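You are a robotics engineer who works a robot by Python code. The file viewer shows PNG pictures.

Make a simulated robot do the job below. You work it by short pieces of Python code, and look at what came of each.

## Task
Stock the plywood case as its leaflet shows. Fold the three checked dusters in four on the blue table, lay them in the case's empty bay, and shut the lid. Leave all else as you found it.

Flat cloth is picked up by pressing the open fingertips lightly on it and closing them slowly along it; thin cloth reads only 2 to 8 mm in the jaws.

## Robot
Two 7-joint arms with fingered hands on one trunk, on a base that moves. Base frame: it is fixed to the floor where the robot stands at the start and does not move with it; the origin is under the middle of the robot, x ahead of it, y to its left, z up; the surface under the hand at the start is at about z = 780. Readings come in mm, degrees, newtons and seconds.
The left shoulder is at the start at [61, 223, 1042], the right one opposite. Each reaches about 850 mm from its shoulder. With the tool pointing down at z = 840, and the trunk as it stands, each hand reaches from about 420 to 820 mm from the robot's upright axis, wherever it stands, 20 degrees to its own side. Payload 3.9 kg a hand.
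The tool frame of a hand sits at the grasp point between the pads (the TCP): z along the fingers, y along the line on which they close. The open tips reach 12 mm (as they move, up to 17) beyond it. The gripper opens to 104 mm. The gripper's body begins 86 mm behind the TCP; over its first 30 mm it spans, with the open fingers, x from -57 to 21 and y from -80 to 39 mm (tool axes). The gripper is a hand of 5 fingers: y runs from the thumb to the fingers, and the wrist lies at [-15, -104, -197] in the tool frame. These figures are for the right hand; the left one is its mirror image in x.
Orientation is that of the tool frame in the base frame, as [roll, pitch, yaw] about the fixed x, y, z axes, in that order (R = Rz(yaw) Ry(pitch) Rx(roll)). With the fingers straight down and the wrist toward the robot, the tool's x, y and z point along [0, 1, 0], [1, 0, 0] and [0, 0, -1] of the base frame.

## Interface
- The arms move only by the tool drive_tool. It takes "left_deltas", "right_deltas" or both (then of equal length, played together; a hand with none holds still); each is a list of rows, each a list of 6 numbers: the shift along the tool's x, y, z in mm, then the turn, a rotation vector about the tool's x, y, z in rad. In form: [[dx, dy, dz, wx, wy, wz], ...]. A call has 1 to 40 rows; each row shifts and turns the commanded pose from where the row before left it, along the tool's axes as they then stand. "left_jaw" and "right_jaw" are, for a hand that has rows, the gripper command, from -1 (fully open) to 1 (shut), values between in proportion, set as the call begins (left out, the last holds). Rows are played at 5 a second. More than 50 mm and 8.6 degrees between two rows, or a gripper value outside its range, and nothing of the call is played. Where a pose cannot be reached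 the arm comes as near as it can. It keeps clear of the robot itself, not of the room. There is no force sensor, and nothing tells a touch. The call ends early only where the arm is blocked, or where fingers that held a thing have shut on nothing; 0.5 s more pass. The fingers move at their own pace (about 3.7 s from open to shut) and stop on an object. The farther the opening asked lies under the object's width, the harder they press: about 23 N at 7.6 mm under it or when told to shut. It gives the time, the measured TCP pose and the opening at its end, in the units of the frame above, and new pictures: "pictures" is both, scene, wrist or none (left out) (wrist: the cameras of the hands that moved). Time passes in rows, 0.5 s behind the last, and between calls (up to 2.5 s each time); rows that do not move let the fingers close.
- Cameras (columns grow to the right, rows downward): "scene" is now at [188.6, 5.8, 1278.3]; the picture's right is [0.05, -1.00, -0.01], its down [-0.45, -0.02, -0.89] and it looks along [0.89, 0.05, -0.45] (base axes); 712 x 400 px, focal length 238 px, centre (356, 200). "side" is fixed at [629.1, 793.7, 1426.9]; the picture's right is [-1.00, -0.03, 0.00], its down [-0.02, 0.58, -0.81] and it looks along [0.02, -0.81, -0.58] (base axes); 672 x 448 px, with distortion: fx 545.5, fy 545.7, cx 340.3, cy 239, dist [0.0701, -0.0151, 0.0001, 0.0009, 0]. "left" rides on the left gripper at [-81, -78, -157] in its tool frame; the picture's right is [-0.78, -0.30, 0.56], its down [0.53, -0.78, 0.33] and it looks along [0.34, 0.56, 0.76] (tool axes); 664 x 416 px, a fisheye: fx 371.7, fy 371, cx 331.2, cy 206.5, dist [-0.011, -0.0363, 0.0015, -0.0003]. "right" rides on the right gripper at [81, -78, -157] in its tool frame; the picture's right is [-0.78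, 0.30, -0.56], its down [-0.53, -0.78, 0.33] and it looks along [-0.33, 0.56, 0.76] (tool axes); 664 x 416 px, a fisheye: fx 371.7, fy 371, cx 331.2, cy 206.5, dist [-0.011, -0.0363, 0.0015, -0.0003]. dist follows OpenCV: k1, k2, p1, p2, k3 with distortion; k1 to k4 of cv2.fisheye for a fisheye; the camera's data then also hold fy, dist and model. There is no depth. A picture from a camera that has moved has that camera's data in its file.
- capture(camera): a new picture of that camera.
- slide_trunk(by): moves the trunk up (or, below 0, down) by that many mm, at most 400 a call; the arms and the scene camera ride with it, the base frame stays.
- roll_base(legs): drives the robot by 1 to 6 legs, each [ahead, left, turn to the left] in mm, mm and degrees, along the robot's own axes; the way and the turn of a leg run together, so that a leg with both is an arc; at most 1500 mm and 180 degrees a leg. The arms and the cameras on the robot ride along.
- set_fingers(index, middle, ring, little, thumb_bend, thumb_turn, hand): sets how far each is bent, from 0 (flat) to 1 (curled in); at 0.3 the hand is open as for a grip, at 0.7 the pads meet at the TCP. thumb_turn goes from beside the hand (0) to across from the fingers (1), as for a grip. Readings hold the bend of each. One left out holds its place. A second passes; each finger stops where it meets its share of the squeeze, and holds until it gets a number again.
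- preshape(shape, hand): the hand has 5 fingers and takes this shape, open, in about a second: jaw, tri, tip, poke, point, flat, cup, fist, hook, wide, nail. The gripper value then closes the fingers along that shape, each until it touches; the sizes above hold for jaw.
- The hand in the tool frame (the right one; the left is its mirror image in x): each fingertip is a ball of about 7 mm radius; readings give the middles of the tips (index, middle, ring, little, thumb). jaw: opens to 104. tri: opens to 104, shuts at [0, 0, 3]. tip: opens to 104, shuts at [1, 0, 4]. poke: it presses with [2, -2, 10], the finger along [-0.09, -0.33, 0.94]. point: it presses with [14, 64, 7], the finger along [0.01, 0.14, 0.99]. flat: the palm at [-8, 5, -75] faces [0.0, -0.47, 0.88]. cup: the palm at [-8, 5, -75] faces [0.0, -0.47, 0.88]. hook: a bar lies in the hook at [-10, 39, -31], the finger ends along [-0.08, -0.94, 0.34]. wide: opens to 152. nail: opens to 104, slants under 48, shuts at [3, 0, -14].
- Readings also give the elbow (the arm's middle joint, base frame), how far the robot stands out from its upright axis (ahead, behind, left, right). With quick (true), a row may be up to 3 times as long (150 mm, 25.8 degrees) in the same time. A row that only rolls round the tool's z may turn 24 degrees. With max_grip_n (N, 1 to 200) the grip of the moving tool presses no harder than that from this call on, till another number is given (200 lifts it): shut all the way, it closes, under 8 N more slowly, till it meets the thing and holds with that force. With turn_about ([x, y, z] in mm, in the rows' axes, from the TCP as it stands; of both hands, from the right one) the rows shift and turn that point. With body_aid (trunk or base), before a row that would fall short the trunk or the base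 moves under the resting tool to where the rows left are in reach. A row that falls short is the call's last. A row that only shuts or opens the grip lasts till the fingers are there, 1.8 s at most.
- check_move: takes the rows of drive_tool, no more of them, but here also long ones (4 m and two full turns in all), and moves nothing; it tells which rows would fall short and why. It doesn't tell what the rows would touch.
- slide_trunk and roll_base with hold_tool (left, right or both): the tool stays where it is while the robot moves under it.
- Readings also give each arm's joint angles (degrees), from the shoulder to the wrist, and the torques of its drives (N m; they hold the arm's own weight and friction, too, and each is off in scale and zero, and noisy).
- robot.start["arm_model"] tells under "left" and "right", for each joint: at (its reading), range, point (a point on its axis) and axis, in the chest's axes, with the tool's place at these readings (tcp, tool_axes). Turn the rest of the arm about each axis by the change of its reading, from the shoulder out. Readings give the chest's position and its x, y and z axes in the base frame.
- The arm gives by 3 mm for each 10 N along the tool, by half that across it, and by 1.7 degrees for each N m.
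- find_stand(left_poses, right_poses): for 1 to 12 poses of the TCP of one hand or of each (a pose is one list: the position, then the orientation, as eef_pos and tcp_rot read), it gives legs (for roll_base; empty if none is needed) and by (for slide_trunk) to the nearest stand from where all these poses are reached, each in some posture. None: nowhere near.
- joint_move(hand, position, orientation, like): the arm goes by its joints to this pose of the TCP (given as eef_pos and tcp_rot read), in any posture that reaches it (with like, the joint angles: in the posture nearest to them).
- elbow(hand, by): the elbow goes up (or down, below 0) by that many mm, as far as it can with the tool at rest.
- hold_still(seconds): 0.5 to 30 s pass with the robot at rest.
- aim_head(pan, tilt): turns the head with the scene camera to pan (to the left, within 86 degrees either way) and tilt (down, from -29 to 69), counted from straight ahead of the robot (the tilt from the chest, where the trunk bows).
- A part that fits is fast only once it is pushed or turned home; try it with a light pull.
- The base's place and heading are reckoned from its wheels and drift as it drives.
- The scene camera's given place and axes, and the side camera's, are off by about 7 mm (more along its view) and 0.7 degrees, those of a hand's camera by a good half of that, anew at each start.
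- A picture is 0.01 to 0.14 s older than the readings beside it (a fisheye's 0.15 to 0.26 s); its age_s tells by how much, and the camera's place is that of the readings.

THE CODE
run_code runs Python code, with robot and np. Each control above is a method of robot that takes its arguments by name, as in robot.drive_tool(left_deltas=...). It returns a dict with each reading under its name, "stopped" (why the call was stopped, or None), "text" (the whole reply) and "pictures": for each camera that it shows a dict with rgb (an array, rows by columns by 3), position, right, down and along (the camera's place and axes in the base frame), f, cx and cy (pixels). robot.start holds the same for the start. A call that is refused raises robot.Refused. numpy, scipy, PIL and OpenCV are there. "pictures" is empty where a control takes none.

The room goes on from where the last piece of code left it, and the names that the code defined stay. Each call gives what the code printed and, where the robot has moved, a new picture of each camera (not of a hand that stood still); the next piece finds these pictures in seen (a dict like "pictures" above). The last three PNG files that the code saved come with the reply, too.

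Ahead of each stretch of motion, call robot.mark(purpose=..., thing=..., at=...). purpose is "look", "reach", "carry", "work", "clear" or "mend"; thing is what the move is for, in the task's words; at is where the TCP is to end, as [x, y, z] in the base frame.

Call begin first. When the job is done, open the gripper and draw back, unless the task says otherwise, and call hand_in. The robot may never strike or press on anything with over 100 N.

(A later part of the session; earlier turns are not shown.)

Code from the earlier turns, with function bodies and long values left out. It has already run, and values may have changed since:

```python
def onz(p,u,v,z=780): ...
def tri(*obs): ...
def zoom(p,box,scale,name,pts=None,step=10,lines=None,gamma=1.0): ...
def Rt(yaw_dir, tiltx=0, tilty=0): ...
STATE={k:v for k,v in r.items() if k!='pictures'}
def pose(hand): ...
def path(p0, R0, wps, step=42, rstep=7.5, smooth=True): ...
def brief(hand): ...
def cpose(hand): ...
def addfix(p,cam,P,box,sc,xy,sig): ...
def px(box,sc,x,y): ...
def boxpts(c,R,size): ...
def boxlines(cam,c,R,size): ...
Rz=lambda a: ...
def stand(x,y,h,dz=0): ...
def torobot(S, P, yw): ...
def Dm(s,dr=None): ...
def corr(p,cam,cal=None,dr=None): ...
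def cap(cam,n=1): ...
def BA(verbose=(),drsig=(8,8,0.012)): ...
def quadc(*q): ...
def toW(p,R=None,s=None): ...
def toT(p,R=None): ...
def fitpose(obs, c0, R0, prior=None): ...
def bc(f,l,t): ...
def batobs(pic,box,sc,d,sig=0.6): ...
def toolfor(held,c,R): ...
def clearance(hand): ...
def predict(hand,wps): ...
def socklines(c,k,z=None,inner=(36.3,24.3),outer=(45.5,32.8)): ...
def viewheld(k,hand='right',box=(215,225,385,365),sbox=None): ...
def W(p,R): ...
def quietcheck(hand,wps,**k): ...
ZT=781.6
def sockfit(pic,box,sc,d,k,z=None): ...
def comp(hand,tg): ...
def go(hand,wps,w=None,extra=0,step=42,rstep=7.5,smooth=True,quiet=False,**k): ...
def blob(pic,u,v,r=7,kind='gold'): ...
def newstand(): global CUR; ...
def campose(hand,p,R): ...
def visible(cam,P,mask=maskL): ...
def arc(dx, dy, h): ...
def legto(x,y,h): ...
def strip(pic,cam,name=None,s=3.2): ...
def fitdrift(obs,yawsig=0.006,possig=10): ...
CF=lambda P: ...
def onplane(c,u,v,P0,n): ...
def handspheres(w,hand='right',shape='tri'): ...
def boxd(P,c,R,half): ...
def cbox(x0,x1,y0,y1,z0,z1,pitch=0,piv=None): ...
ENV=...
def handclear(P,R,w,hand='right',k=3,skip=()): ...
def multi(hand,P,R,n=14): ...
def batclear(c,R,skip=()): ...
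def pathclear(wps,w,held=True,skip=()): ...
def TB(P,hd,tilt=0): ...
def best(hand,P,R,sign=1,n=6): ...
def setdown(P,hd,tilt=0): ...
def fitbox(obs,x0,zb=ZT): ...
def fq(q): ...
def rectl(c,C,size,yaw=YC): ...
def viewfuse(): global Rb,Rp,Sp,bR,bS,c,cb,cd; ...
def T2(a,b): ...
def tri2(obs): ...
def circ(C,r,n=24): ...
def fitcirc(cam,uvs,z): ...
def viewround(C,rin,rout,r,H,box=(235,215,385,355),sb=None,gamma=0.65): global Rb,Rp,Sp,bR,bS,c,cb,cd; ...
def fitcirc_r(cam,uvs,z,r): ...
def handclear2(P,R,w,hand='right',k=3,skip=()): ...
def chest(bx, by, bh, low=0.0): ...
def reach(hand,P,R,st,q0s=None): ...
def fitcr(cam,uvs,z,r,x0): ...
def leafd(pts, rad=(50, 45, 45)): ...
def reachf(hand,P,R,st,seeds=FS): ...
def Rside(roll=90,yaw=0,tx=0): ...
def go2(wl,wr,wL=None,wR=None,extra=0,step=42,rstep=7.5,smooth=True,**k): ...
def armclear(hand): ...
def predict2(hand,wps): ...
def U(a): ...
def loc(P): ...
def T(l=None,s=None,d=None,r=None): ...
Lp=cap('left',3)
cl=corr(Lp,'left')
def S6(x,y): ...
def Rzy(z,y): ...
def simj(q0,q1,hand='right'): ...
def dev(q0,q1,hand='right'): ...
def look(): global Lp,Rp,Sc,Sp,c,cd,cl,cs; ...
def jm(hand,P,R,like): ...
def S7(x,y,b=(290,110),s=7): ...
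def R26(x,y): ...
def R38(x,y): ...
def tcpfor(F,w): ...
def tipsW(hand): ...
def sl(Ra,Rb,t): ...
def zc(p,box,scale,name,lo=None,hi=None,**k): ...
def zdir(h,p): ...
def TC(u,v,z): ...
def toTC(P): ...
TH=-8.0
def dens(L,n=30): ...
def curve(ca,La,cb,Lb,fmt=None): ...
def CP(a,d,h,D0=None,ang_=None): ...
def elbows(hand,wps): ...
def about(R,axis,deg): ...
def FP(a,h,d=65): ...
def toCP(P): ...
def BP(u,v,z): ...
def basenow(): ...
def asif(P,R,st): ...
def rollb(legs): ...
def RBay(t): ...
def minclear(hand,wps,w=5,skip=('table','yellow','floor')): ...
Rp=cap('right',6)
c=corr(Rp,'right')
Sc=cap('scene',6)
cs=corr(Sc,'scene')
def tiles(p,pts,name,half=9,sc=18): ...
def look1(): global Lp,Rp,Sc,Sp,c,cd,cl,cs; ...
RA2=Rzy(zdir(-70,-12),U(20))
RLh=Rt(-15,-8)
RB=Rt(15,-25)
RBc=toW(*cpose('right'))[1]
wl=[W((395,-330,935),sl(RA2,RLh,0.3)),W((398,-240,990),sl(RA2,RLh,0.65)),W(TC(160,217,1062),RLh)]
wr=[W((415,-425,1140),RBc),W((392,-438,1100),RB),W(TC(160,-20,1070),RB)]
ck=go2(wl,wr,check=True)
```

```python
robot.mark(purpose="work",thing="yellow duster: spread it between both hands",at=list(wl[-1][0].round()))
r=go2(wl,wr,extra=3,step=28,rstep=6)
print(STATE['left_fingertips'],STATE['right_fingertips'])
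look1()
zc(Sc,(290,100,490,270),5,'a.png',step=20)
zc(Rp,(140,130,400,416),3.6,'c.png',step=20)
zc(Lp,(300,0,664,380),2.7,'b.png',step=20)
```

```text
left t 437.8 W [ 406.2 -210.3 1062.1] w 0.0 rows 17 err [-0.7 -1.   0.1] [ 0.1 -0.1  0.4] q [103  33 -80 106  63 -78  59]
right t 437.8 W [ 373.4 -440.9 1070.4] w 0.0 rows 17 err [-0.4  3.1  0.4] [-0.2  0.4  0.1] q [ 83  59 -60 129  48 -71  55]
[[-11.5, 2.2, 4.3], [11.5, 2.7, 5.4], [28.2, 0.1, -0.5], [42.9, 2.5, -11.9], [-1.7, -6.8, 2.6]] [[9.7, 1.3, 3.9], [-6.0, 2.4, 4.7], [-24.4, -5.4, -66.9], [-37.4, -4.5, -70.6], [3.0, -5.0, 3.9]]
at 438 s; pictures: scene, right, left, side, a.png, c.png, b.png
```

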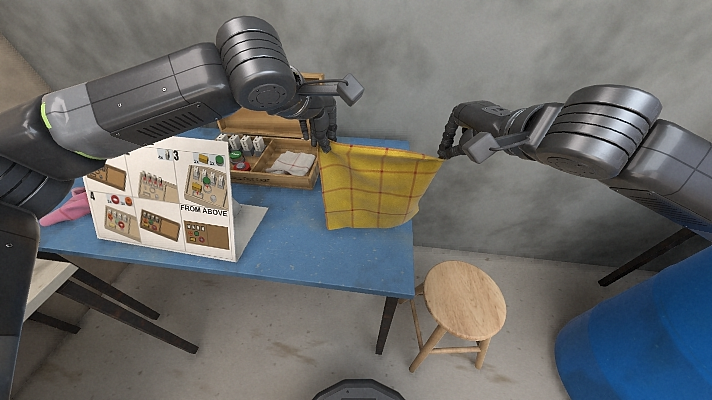

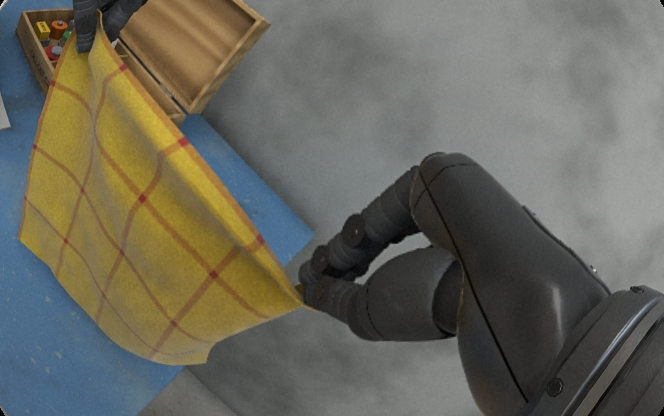

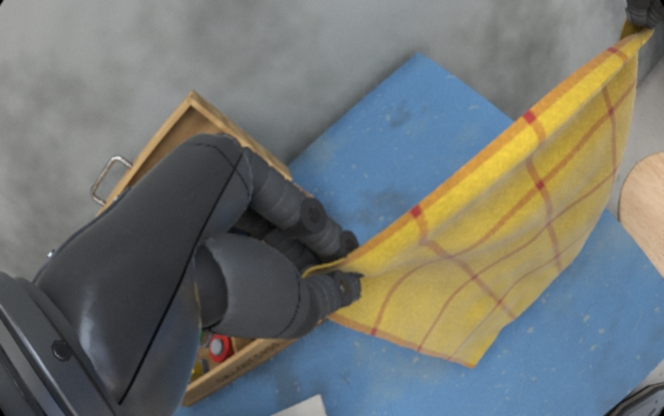

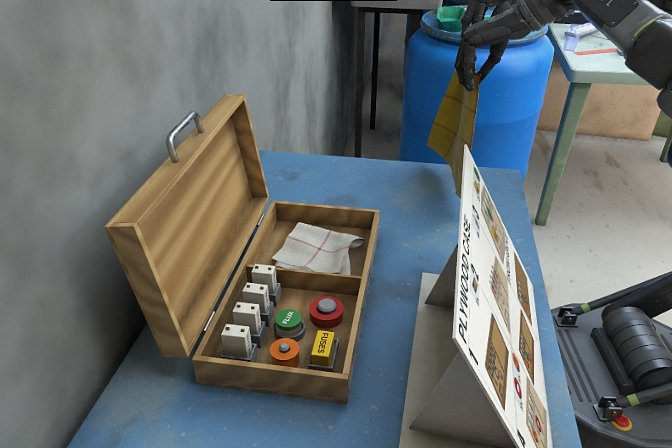

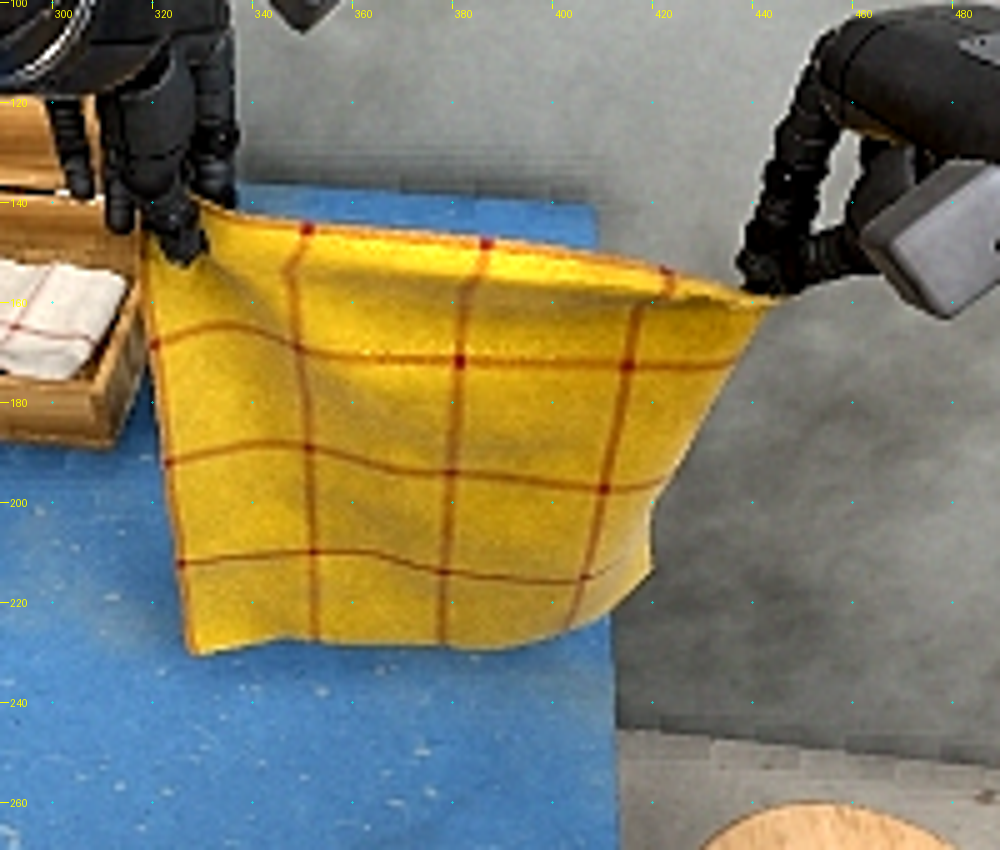

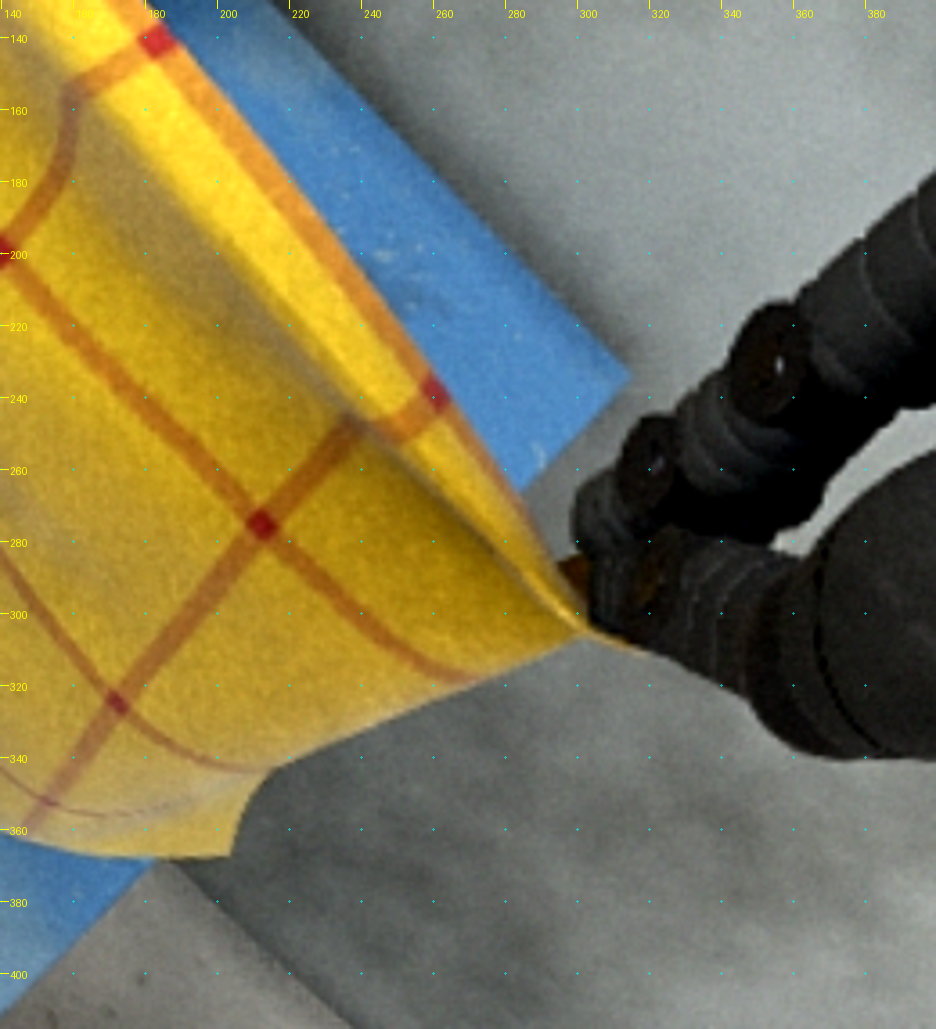

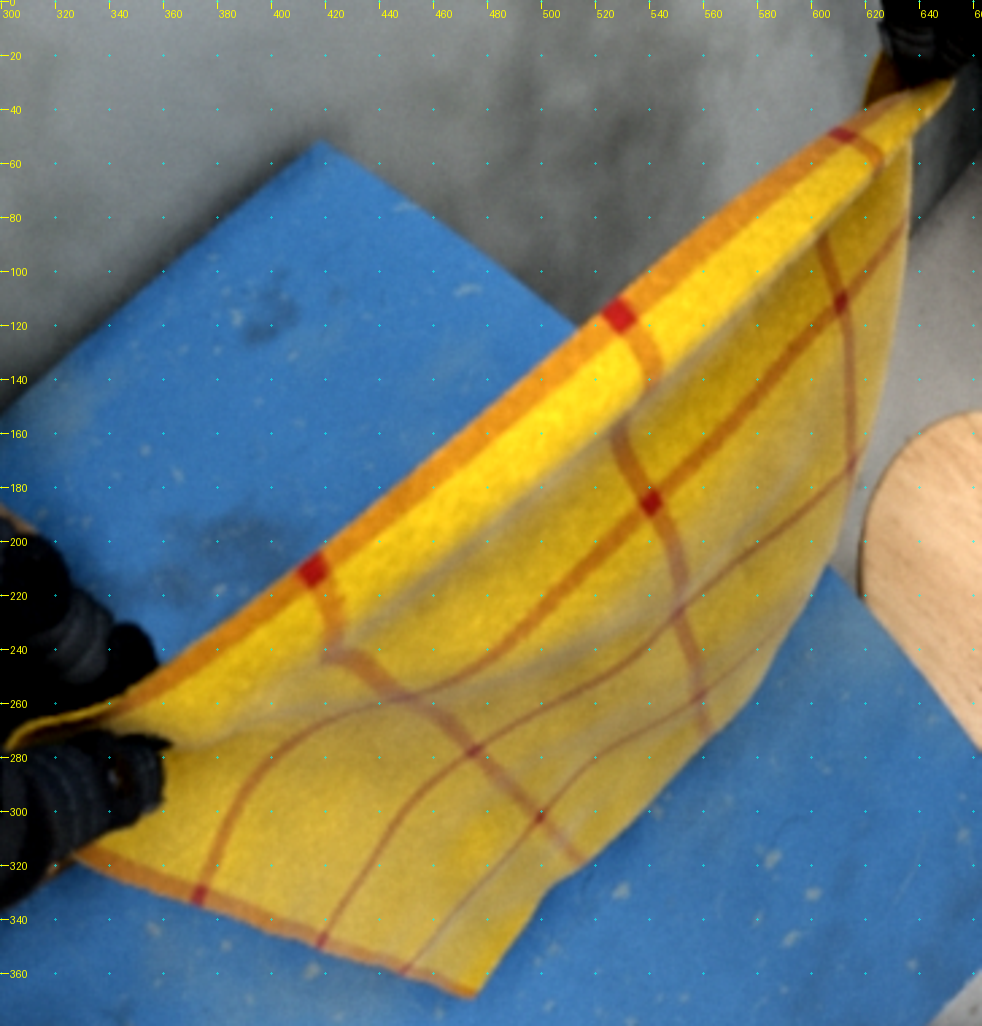

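```python
G={'e1':[(cl,415,211),(cs,351,145.5),(c,123,68)],'e2':[(cl,528.5,116.5),(cs,387,148.5),(c,183.5,141.5)],'e3':[(cl,611.5,49.5),(cs,423,154),(c,260,239)],
'l1':[(cl,373.5,331),(cs,320.5,168.5),(c,53,82)],'l2':[(cl,418,349),(cs,323.3,192),(c,34,146.5)],'l3':[(cl,449,359),(cs,325.8,212.3)],'D':[(cl,475,369),(cs,327.7,230.5),(c,19,240)],
'21':[(cl,541,186),(cs,381.5,171.7),(c,142,199)],'31':[(cl,611.5,111),(cs,415.2,172.7),(c,212.5,275)],'22':[(cl,551,226),(cs,379.8,194)],'32':[(cl,615,173),(cs,410.4,197.3),(c,172,324.5)],'23':[(cl,558.5,259),(cs,378.3,214)],'13':[(cl,500,302),(cs,352.3,210)],'14':[(cl,517,320),(cs,352.7,227.5)],
'r1':[(c,273,318),(cs,436,172)],'r2':[(c,215,343),(cs,422,196)],'C':[(c,203,367),(cs,420,214)]}
for k,v in G.items():
    P,e=tri(*v); print(k,toTC(P).round(1),np.abs(e).max())
print('TCP L',toTC(toW(pose('left')[0])).round(1),'R',toTC(toW(pose('right')[0])).round(1))
```

```text
e1 [ 158.2  166.1 1068.4] 1.4
e2 [ 159.7   95.6 1066.2] 1.1
e3 [ 159.6   25.  1059.6] 1.2
l1 [ 146.8  231.8 1013.3] 0.5
l2 [144.8 233.4 944. ] 1.0
l3 [142.1 233.8 875.2] 0.5
D [134.8 231.9 807. ] 1.6
21 [ 157.8  101.8 1009.1] 0.3
31 [ 158.5   32.  1013.1] 1.3
22 [161.5 100.6 939. ] 0.9
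32 [154.8  31.7 943.4] 0.5
23 [158.  100.8 870.3] 0.2
13 [160.2 167.8 873.3] 0.0
14 [150.3 166.3 812.7] 0.1
r1 [ 179.9  -14.7 1002.3] 0.3
r2 [191.3  -1.4 915.9] 0.6
C [228.2 -15.8 809.2] 2.2
TCP L [ 159.5  215.8 1062.1] R [ 159.1  -17.1 1070.4]
at 438 s; pictures: none, as the robot has not moved
```

```python
RL1=Rt(-20,3)
for RR1 in (Rt(-20,0),Rt(0,0),Rt(-35,5)):
    wl=[W(TC(146,212,1038),sl(RLh,RL1,0.4)),W(TC(100,212,1012),RL1),W(TC(50,212,990),RL1),W(TC(30,212,952),RL1),W(TC(20,212,915),RL1)]
    wr=[W(TC(146,-16,1046),sl(RB,RR1,0.5)),W(TC(100,-16,1020),RR1),W(TC(50,-16,998),RR1),W(TC(30,-16,960),RR1),W(TC(20,-16,923),RR1)]
    print(go2(wl,wr,check=True)); predict2('left',wl); predict2('right',wr)
```

```text
every row is in reach
left ok True arm-leaf 224 margin 13 hand ('leaf', 186.7) q [ 90.  41. -88. 131.  55. -80.  72.]
right ok True arm-leaf 455 margin 2 hand ('leaf', 386.4) q [  85.   42.  -82.  142.   52. -112.  110.]
every row is in reach
left ok True arm-leaf 224 margin 13 hand ('leaf', 186.7) q [ 90.  41. -88. 131.  55. -80.  72.]
right ok False arm-leaf 477 margin 2 hand ('front', 410.6) q [ 79.  50. -75. 142.  50. -99.  85.]
every row is in reach
left ok True arm-leaf 224 margin 13 hand ('leaf', 186.7) q [ 90.  41. -88. 131.  55. -80.  72.]
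right ok True arm-leaf 441 margin 2 hand ('leaf', 371.2) q [  93.   39.  -89.  136.   65. -111.  127.]
at 440 s; pictures: scene, side
```

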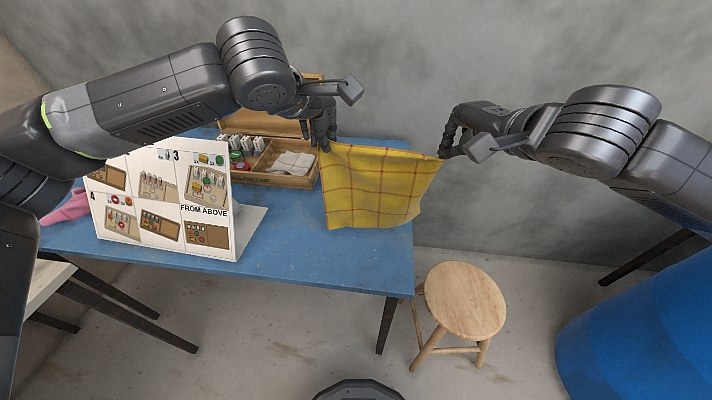

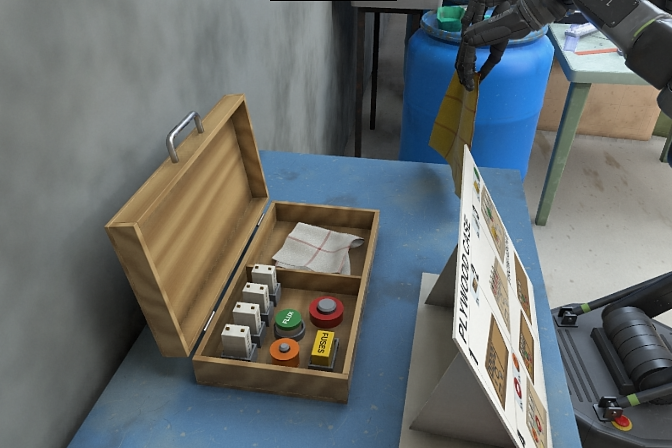

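```python
def mk(RR1):
    return [W(TC(146,-16,1046),sl(RB,RR1,0.5)),W(TC(100,-16,1020),RR1),W(TC(50,-16,998),RR1),W(TC(30,-16,960),RR1),W(TC(20,-16,923),RR1),W(TC(20,-16,880),RR1),W(TC(100,-16,795),RR1)]
for yw,tx,ln in [(0,10,0),(0,15,25),(-20,15,30),(-20,20,45),(15,10,20),(-40,25,30),(30,0,0),(30,5,20)]:
    RR1=about(Rt(yw,tx),U(TH),ln); print(yw,tx,ln,end=' '); predict2('right',mk(RR1)[:5])
```

```text
0 10 0 right ok True arm-leaf 469 margin 7 hand ('front', 408.9) q [ 78.  49. -71. 137.  61. -99.  81.]
0 15 25 right ok True arm-leaf 513 margin 7 hand ('front', 409.5) q [ 66.  68. -63. 137.  69. -66.  73.]
-20 15 30 right ok True arm-leaf 511 margin 6 hand ('front', 411.2) q [ 63.  68. -60. 138.  68. -70.  94.]
-20 20 45 right ok True arm-leaf 516 margin 12 hand ('front', 410.7) q [ 55.  77. -59. 132.  82. -46.  79.]
15 10 20 right ok True arm-leaf 514 margin 5 hand ('front', 409.4) q [ 67.  69. -65. 139.  65. -63.  61.]
-40 25 30 right ok True arm-leaf 508 margin 13 hand ('front', 411.1) q [ 63.  66. -57. 131.  81. -75. 104.]
30 0 0 right ok True arm-leaf 500 margin 3 hand ('front', 407.2) q [ 74.  62. -70. 141.  58. -74.  49.]
30 5 20 right ok True arm-leaf 518 margin 5 hand ('front', 409.8) q [ 64.  74. -65. 139.  66. -48.  43.]
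at 440 s; pictures: none, as the robot has not moved
```

```python
RR1=about(Rt(-25,22),U(TH),35)
wr=mk(RR1)[:5]
ck=go2(wl,wr,check=True); print(ck); predict2('right',mk(RR1))
if ck.startswith('every'):
    robot.mark(purpose="work",thing="yellow duster: lay its lower half on the blue table",at=list(wl[-1][0].round()))
    r=go2(wl,wr,extra=2,step=19,rstep=6.5)
    print(STATE['left_fingertips'],STATE['right_fingertips'])
    look()
    zc(Sc,(290,200,490,330),5,'a.png',step=10)
    zc(Lp,(300,0,664,380),2.8,'b.png',step=20)
    zc(Rp,(0,60,400,416),2.7,'c.png',step=20)
```

```text
every row is in reach
right ok True arm-leaf 513 margin 12 hand ('front', 375.8) q [ 52.  59. -66. 108.  73. -51.  73.]
left t 444.4 W [ 268.  -193.3  914.4] w 0.0 rows 20 err [ 0.5  1.4 -0.6] [-0.2 -0.1  0.1] q [ 90  42 -88 132  55 -80  72]
right t 444.4 W [ 235.1 -419.9  923.7] w 0.0 rows 20 err [-0.7  0.7  0.7] [ 0.  -0.1  0.1] q [ 62  71 -60 133  80 -63  89]
[[-9.0, 2.0, 3.8], [10.7, 1.3, 5.3], [28.2, 0.1, -0.5], [42.9, 2.5, -11.9], [0.4, -5.0, 2.9]] [[9.7, 1.3, 3.9], [-6.0, 2.4, 4.7], [-24.4, -5.4, -66.9], [-37.4, -4.5, -70.6], [2.0, -4.4, 3.0]]
at 444 s; pictures: scene, right, left, side, a.png, b.png, c.png
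```

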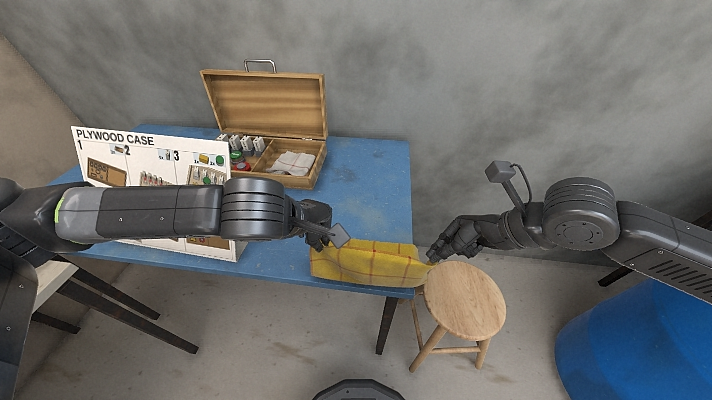

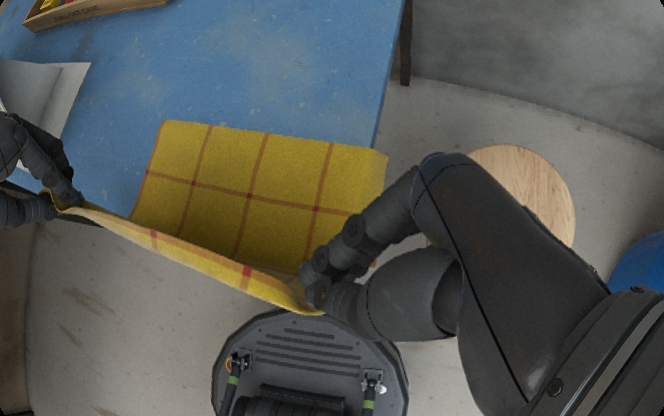

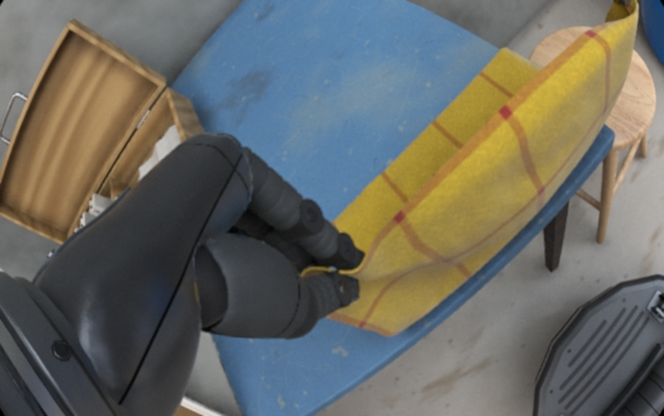

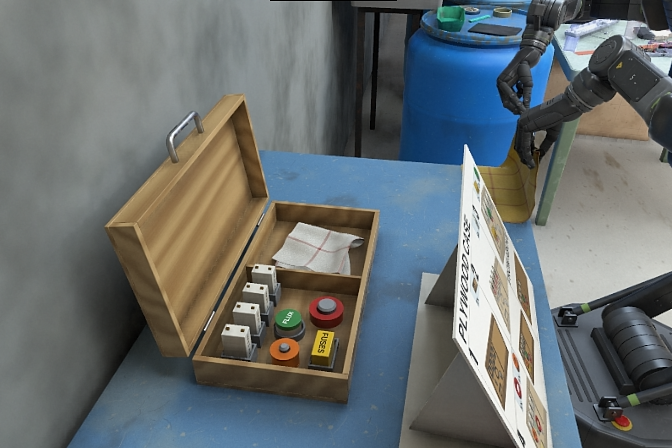

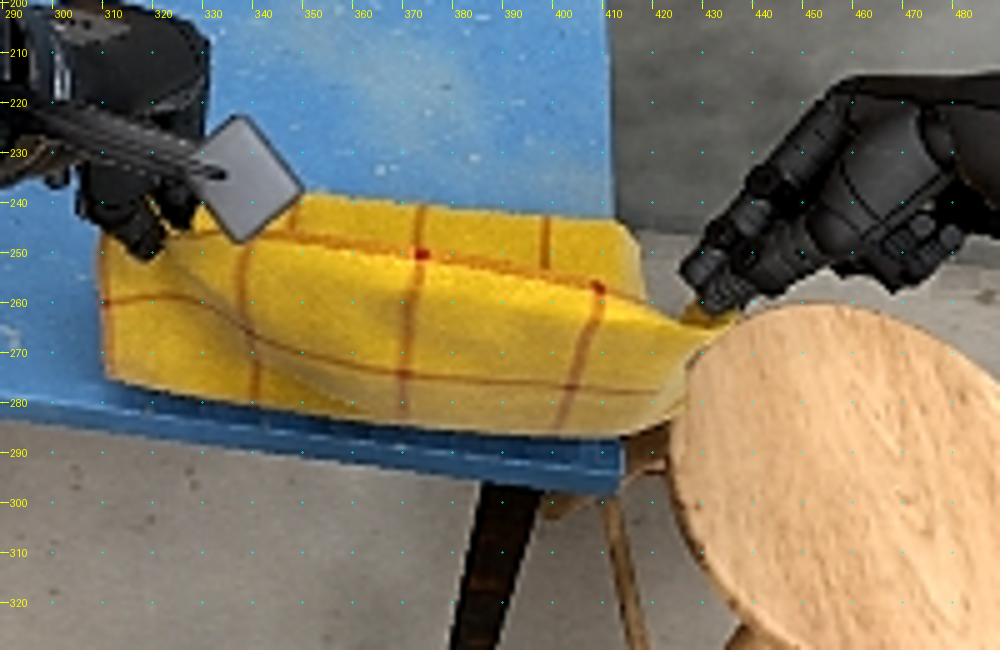

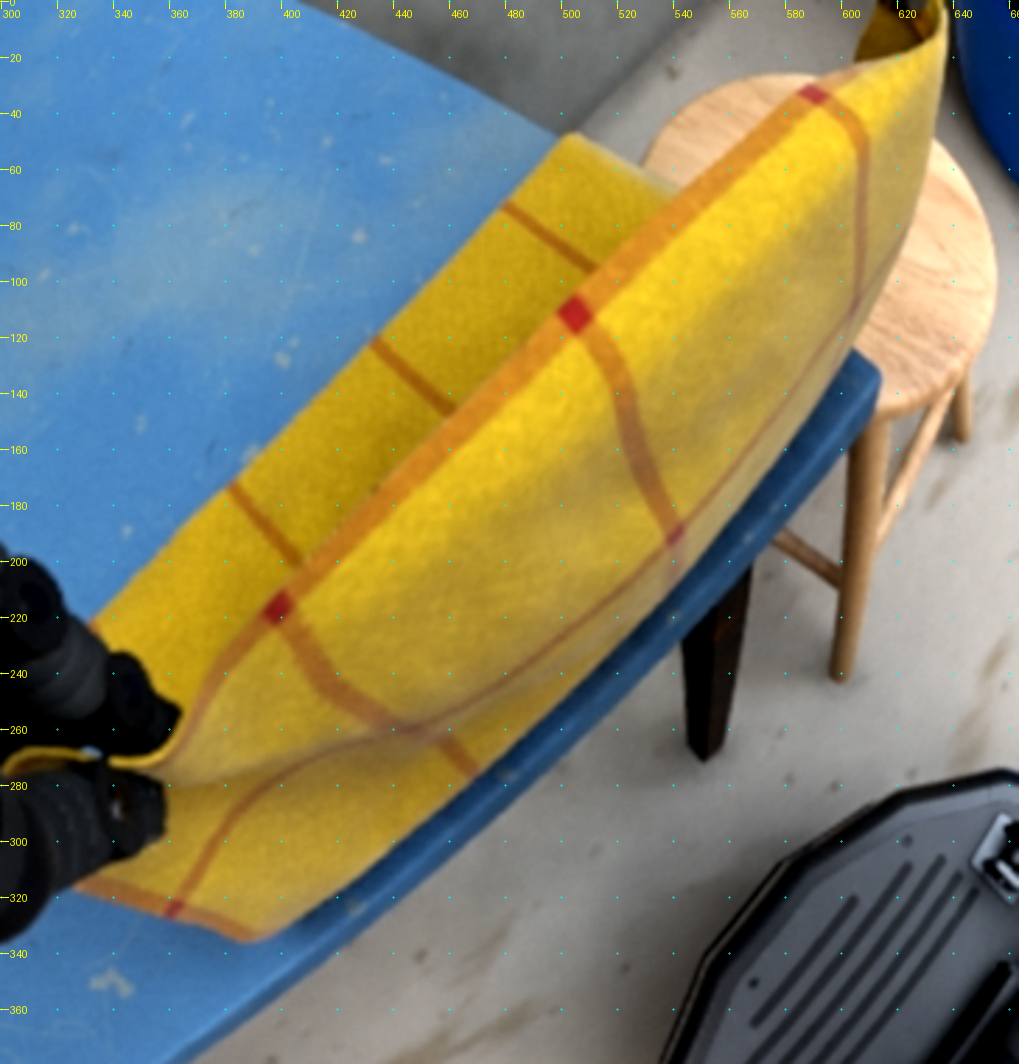

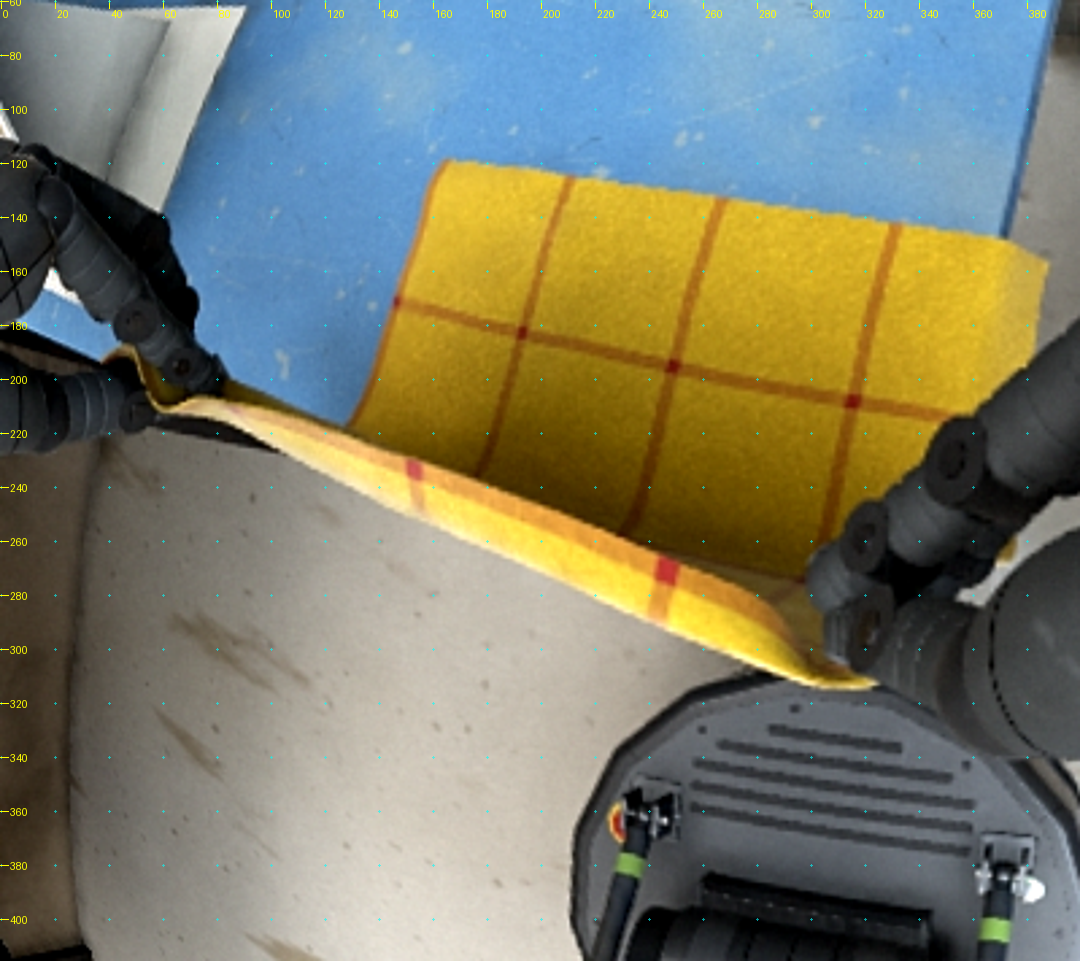

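```python
G={'D':[(c,164,119)],'14':[(cl,381.5,172),(c,210.5,125)],'24':[(cl,433,121),(cs,373.8,240.5),(c,267,133)],'34':[(cl,480,72.5),(cs,398.7,242.7),(c,332,142.5)],'l3':[(c,146.5,171)],'13':[(c,193,183)],'23':[(c,248.5,195)],'33':[(c,315.5,208)]}
for k,v in G.items(): print(k,[toTC(onz(*o,ZT+1)).round(1) for o in v])
G={'e1':[(cl,399,217),(cs,338.5,247.5)],'e2':[(cl,505,112),(cs,374,250.3),(c,153,233)],'e3':[(cl,589.5,33),(cs,409.3,257),(c,246.5,271)],'21':[(cl,541,190.5),(cs,370.5,274.5)]}
for k,v in G.items():
    P,e=tri(*v); print(k,toTC(P).round(1),np.abs(e).max())
print('TCP L',toTC(toW(pose('left')[0])).round(1),'R',toTC(toW(pose('right')[0])).round(1))
```

```text
D [array([137.1, 243.2, 782.6])]
14 [array([137.1, 173.3, 782.6]), array([137.4, 174.9, 782.6])]
24 [array([137.2, 104.8, 782.6]), array([136.3, 106.2, 782.6]), array([137.9, 105.8, 782.6])]
34 [array([138.5,  36.7, 782.6]), array([138.1,  38.1, 782.6]), array([139.6,  37.1, 782.6])]
l3 [array([ 72.4, 243.8, 782.6])]
13 [array([ 71. , 174.1, 782.6])]
23 [array([ 71.8, 106.4, 782.6])]
33 [array([ 73.8,  36.7, 782.6])]
e1 [ 28.4 174.8 901.4] 3.9
e2 [ 18.4 101.6 922.4] 1.1
e3 [ 14.   32.1 920.3] 1.3
21 [ -2.5 103.9 859.3] 1.2
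TCP L [ 20.2 213.5 914.4] R [ 19.2 -15.5 923.7]
at 444 s; pictures: none, as the robot has not moved
```

```python
D0=np.array([137.,245.5]); ang=0.5
wl=[W(CP(29,116,103),Rt(-14,10)),W(CP(29,70,57),Rt(-6,18)),W(CP(29,26,13),Rt(2,27))]
wr=[W(CP(257,114,112),RR1),W(CP(258,64,62),RR1),W(CP(258,13,11),RR1)]
ck=go2(wl,wr,check=True); print(ck)
if ck.startswith('every'):
    robot.mark(purpose="work",thing="yellow duster: first fold",at=list(wl[-1][0].round()))
    r=go2(wl,wr,extra=2,step=16,smooth=False)
    print([toTC(t).round(1) for t in tipsW('right')])
    look()
    zc(Sc,(300,200,470,315),6,'a.png',step=10)
    zc(Lp,(260,100,664,416),2.6,'b.png',step=20)
    zc(Rp,(0,130,420,416),2.6,'c.png',step=20)
```

```text
every row is in reach
left t 447.4 W [ 359.2 -202.3  796.4] w 0.0 rows 13 err [ 0.8  0.8 -0.2] [ 0.2 -0.2  0.1] q [ 81  25 -91  87  69 -79  67]
right t 447.4 W [ 340.7 -430.9  795.1] w 0.0 rows 13 err [-0.7  1.1  0.5] [ 0.  -0.1  0.1] q [ 55  56 -67 103  75 -52  70]
[array([128. ,  -1.7, 797.1]), array([124.1, -13.5, 787.4]), array([137.5, -72.3, 831. ]), array([135.8, -84.8, 826. ]), array([121. ,  -8.2, 796.1])]
at 447 s; pictures: scene, right, left, side, a.png, b.png, c.png
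```

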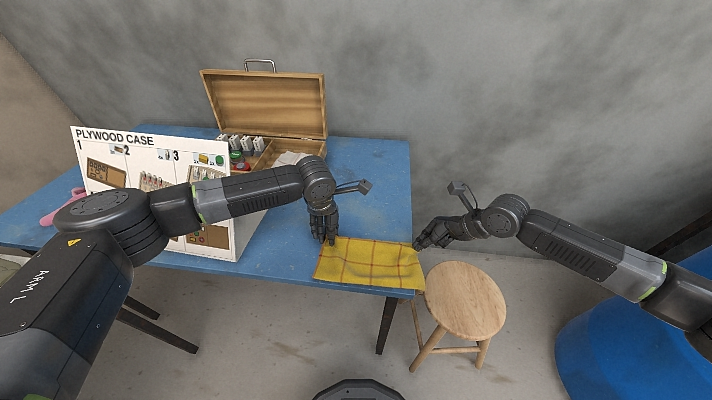

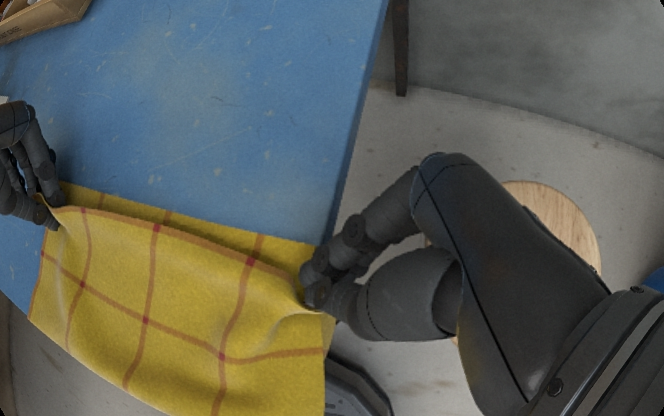

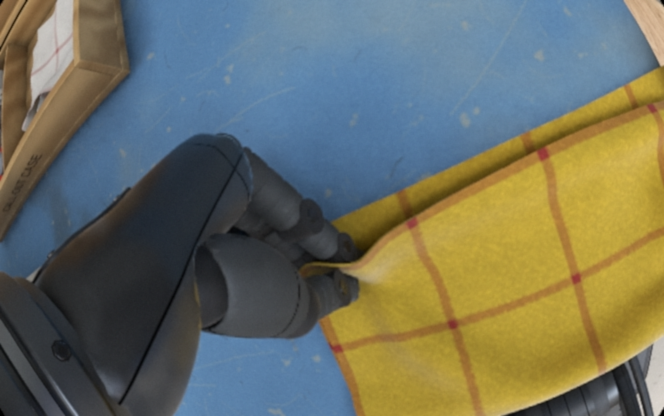

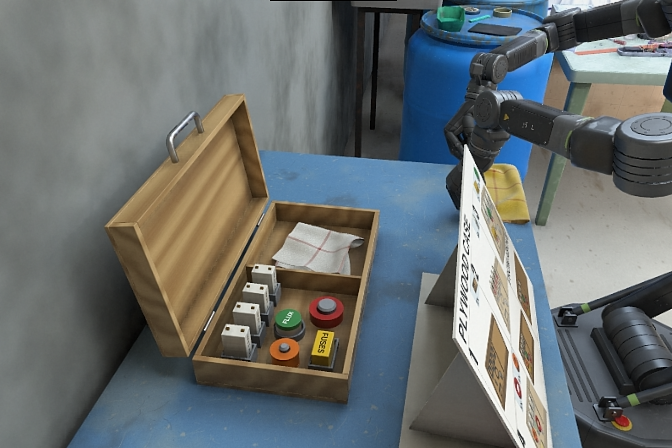

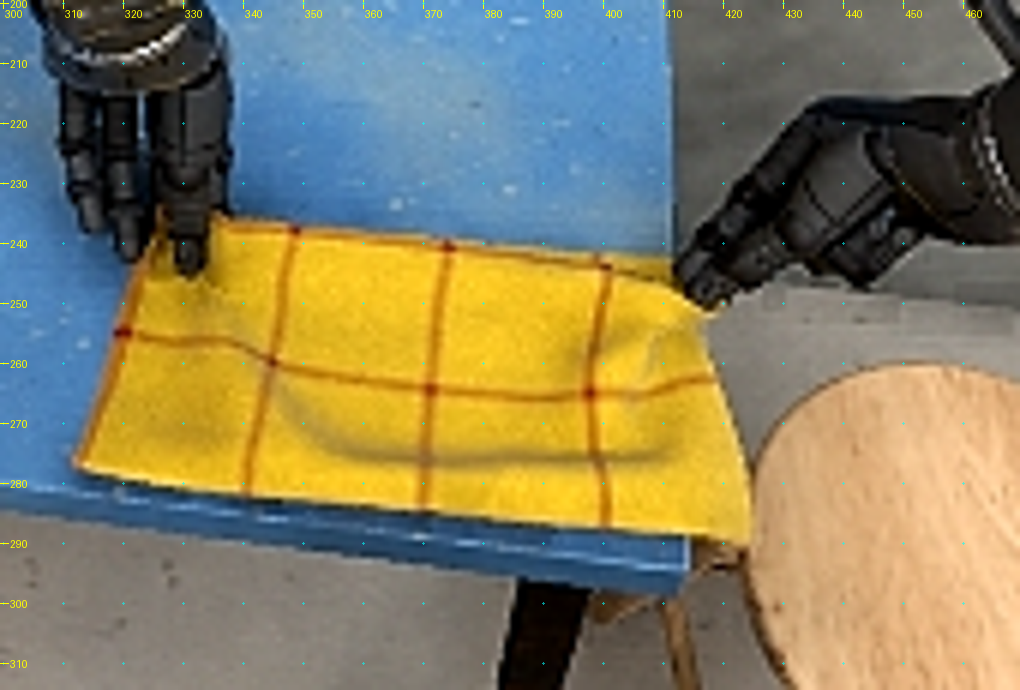

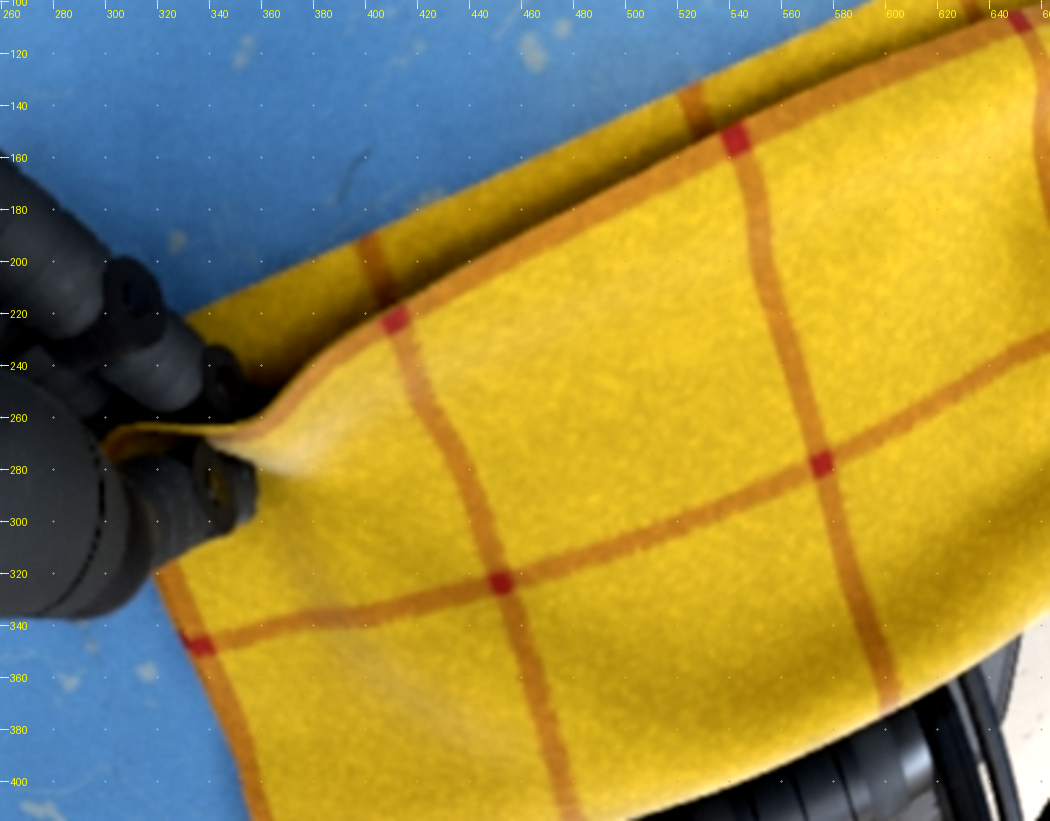

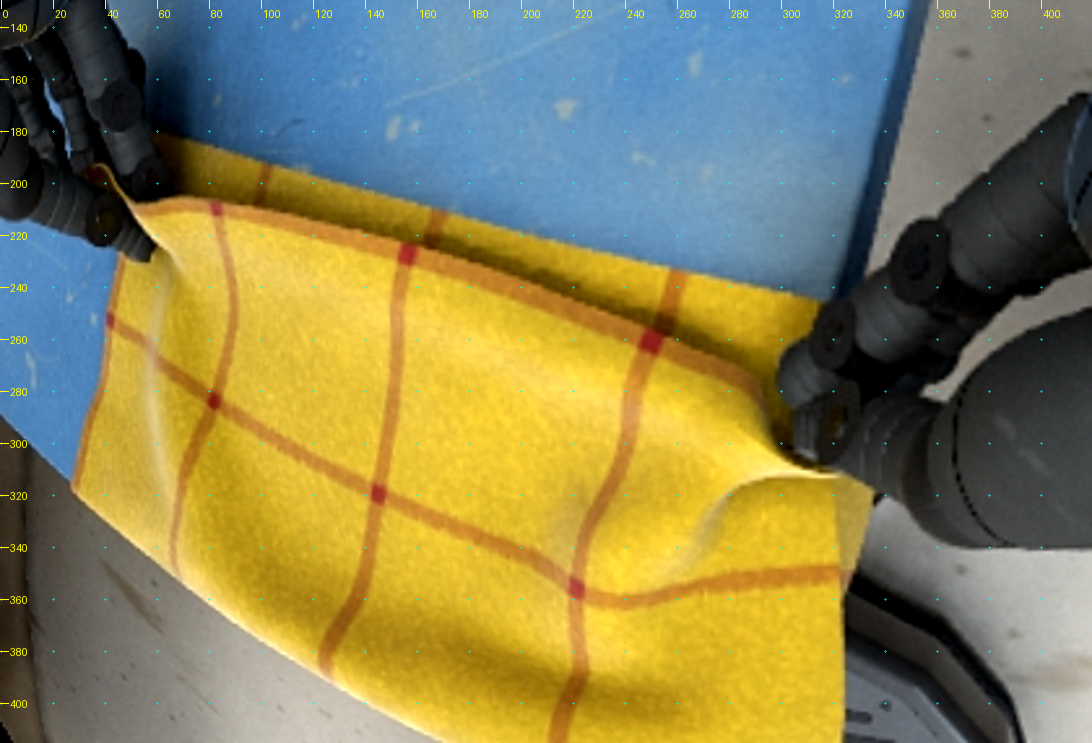

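```python
import inspect
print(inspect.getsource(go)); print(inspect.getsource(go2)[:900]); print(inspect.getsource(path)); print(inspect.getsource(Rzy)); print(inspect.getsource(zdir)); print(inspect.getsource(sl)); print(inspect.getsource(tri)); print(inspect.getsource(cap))
look()
for h in ['left','right']:
    P,R=toW(*pose(h)); print(h,P.round(1),toCP(P).round(1),toTC(P).round(1),STATE[h+'_grip_width'],np.round(STATE[h+'_joint angles']))
    print(np.array([toCP(t) for t in tipsW(h)]).round(1))
zoom(Sc,(150,120,560,400),3,'a.png',step=20)
zoom(Rp,(0,0,664,416),1.6,'b.png',step=0)
zoom(Lp,(0,0,664,416),1.6,'c.png',step=0)
print(list(ENV.keys()))
```

```text
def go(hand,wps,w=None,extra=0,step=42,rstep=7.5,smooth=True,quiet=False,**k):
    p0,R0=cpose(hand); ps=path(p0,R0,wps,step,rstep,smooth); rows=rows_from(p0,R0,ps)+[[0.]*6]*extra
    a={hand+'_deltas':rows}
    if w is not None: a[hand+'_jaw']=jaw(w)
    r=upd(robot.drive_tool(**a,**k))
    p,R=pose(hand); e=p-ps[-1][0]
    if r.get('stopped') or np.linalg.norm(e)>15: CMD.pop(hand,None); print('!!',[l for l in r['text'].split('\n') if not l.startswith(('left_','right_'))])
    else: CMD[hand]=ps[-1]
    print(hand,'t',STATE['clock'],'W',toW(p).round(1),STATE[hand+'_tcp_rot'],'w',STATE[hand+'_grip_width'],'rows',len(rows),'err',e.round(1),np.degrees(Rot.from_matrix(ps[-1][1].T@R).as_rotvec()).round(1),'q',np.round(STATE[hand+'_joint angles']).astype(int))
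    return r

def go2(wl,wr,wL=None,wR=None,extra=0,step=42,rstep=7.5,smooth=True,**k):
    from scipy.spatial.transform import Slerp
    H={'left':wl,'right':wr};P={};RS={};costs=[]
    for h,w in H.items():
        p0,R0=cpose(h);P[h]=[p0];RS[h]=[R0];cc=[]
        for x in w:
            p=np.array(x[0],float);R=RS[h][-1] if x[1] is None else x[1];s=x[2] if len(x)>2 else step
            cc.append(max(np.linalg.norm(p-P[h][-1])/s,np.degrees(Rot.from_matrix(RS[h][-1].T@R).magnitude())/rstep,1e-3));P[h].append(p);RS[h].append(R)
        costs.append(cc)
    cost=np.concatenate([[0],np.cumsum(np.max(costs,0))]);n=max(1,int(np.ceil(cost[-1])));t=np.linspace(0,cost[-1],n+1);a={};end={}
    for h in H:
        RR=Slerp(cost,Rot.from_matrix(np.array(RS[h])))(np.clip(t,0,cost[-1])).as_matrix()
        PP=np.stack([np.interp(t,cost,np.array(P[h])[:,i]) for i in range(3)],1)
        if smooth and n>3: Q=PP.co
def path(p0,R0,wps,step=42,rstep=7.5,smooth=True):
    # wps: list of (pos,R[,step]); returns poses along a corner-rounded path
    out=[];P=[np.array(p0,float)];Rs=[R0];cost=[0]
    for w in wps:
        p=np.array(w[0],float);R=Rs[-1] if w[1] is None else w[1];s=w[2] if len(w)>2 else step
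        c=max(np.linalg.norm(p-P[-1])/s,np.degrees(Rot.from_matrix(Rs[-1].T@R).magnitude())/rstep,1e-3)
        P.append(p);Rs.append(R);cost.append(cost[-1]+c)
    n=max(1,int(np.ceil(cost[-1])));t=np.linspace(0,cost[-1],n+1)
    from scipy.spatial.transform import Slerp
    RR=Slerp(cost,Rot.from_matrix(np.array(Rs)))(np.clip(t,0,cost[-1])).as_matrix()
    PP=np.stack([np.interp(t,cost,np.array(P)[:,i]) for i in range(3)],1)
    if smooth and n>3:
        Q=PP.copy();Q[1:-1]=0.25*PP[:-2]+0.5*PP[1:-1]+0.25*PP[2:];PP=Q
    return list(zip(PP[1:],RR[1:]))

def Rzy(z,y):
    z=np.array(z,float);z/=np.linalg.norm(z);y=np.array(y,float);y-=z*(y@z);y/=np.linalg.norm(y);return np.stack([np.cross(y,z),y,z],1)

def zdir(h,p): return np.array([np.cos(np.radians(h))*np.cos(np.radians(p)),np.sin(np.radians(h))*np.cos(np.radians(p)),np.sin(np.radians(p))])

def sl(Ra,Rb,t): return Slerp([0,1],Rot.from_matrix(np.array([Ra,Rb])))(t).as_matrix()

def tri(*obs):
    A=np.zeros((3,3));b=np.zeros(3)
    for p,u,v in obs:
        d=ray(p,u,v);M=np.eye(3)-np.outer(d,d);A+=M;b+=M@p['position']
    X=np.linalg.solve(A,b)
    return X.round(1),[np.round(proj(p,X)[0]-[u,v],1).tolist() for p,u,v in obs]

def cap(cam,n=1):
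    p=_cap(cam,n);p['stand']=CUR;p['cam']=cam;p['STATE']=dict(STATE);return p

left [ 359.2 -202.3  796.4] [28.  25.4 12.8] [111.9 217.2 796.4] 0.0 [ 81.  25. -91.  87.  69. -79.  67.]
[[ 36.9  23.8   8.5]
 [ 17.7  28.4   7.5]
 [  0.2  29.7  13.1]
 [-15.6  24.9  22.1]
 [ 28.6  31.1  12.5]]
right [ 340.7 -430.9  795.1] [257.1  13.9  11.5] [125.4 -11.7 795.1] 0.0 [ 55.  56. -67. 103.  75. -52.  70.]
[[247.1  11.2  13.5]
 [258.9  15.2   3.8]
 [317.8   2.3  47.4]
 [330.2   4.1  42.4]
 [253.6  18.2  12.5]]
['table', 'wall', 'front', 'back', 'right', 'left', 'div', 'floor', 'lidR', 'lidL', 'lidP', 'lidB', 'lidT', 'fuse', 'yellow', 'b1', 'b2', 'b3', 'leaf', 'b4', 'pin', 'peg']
at 447 s; pictures: a.png, b.png, c.png
```

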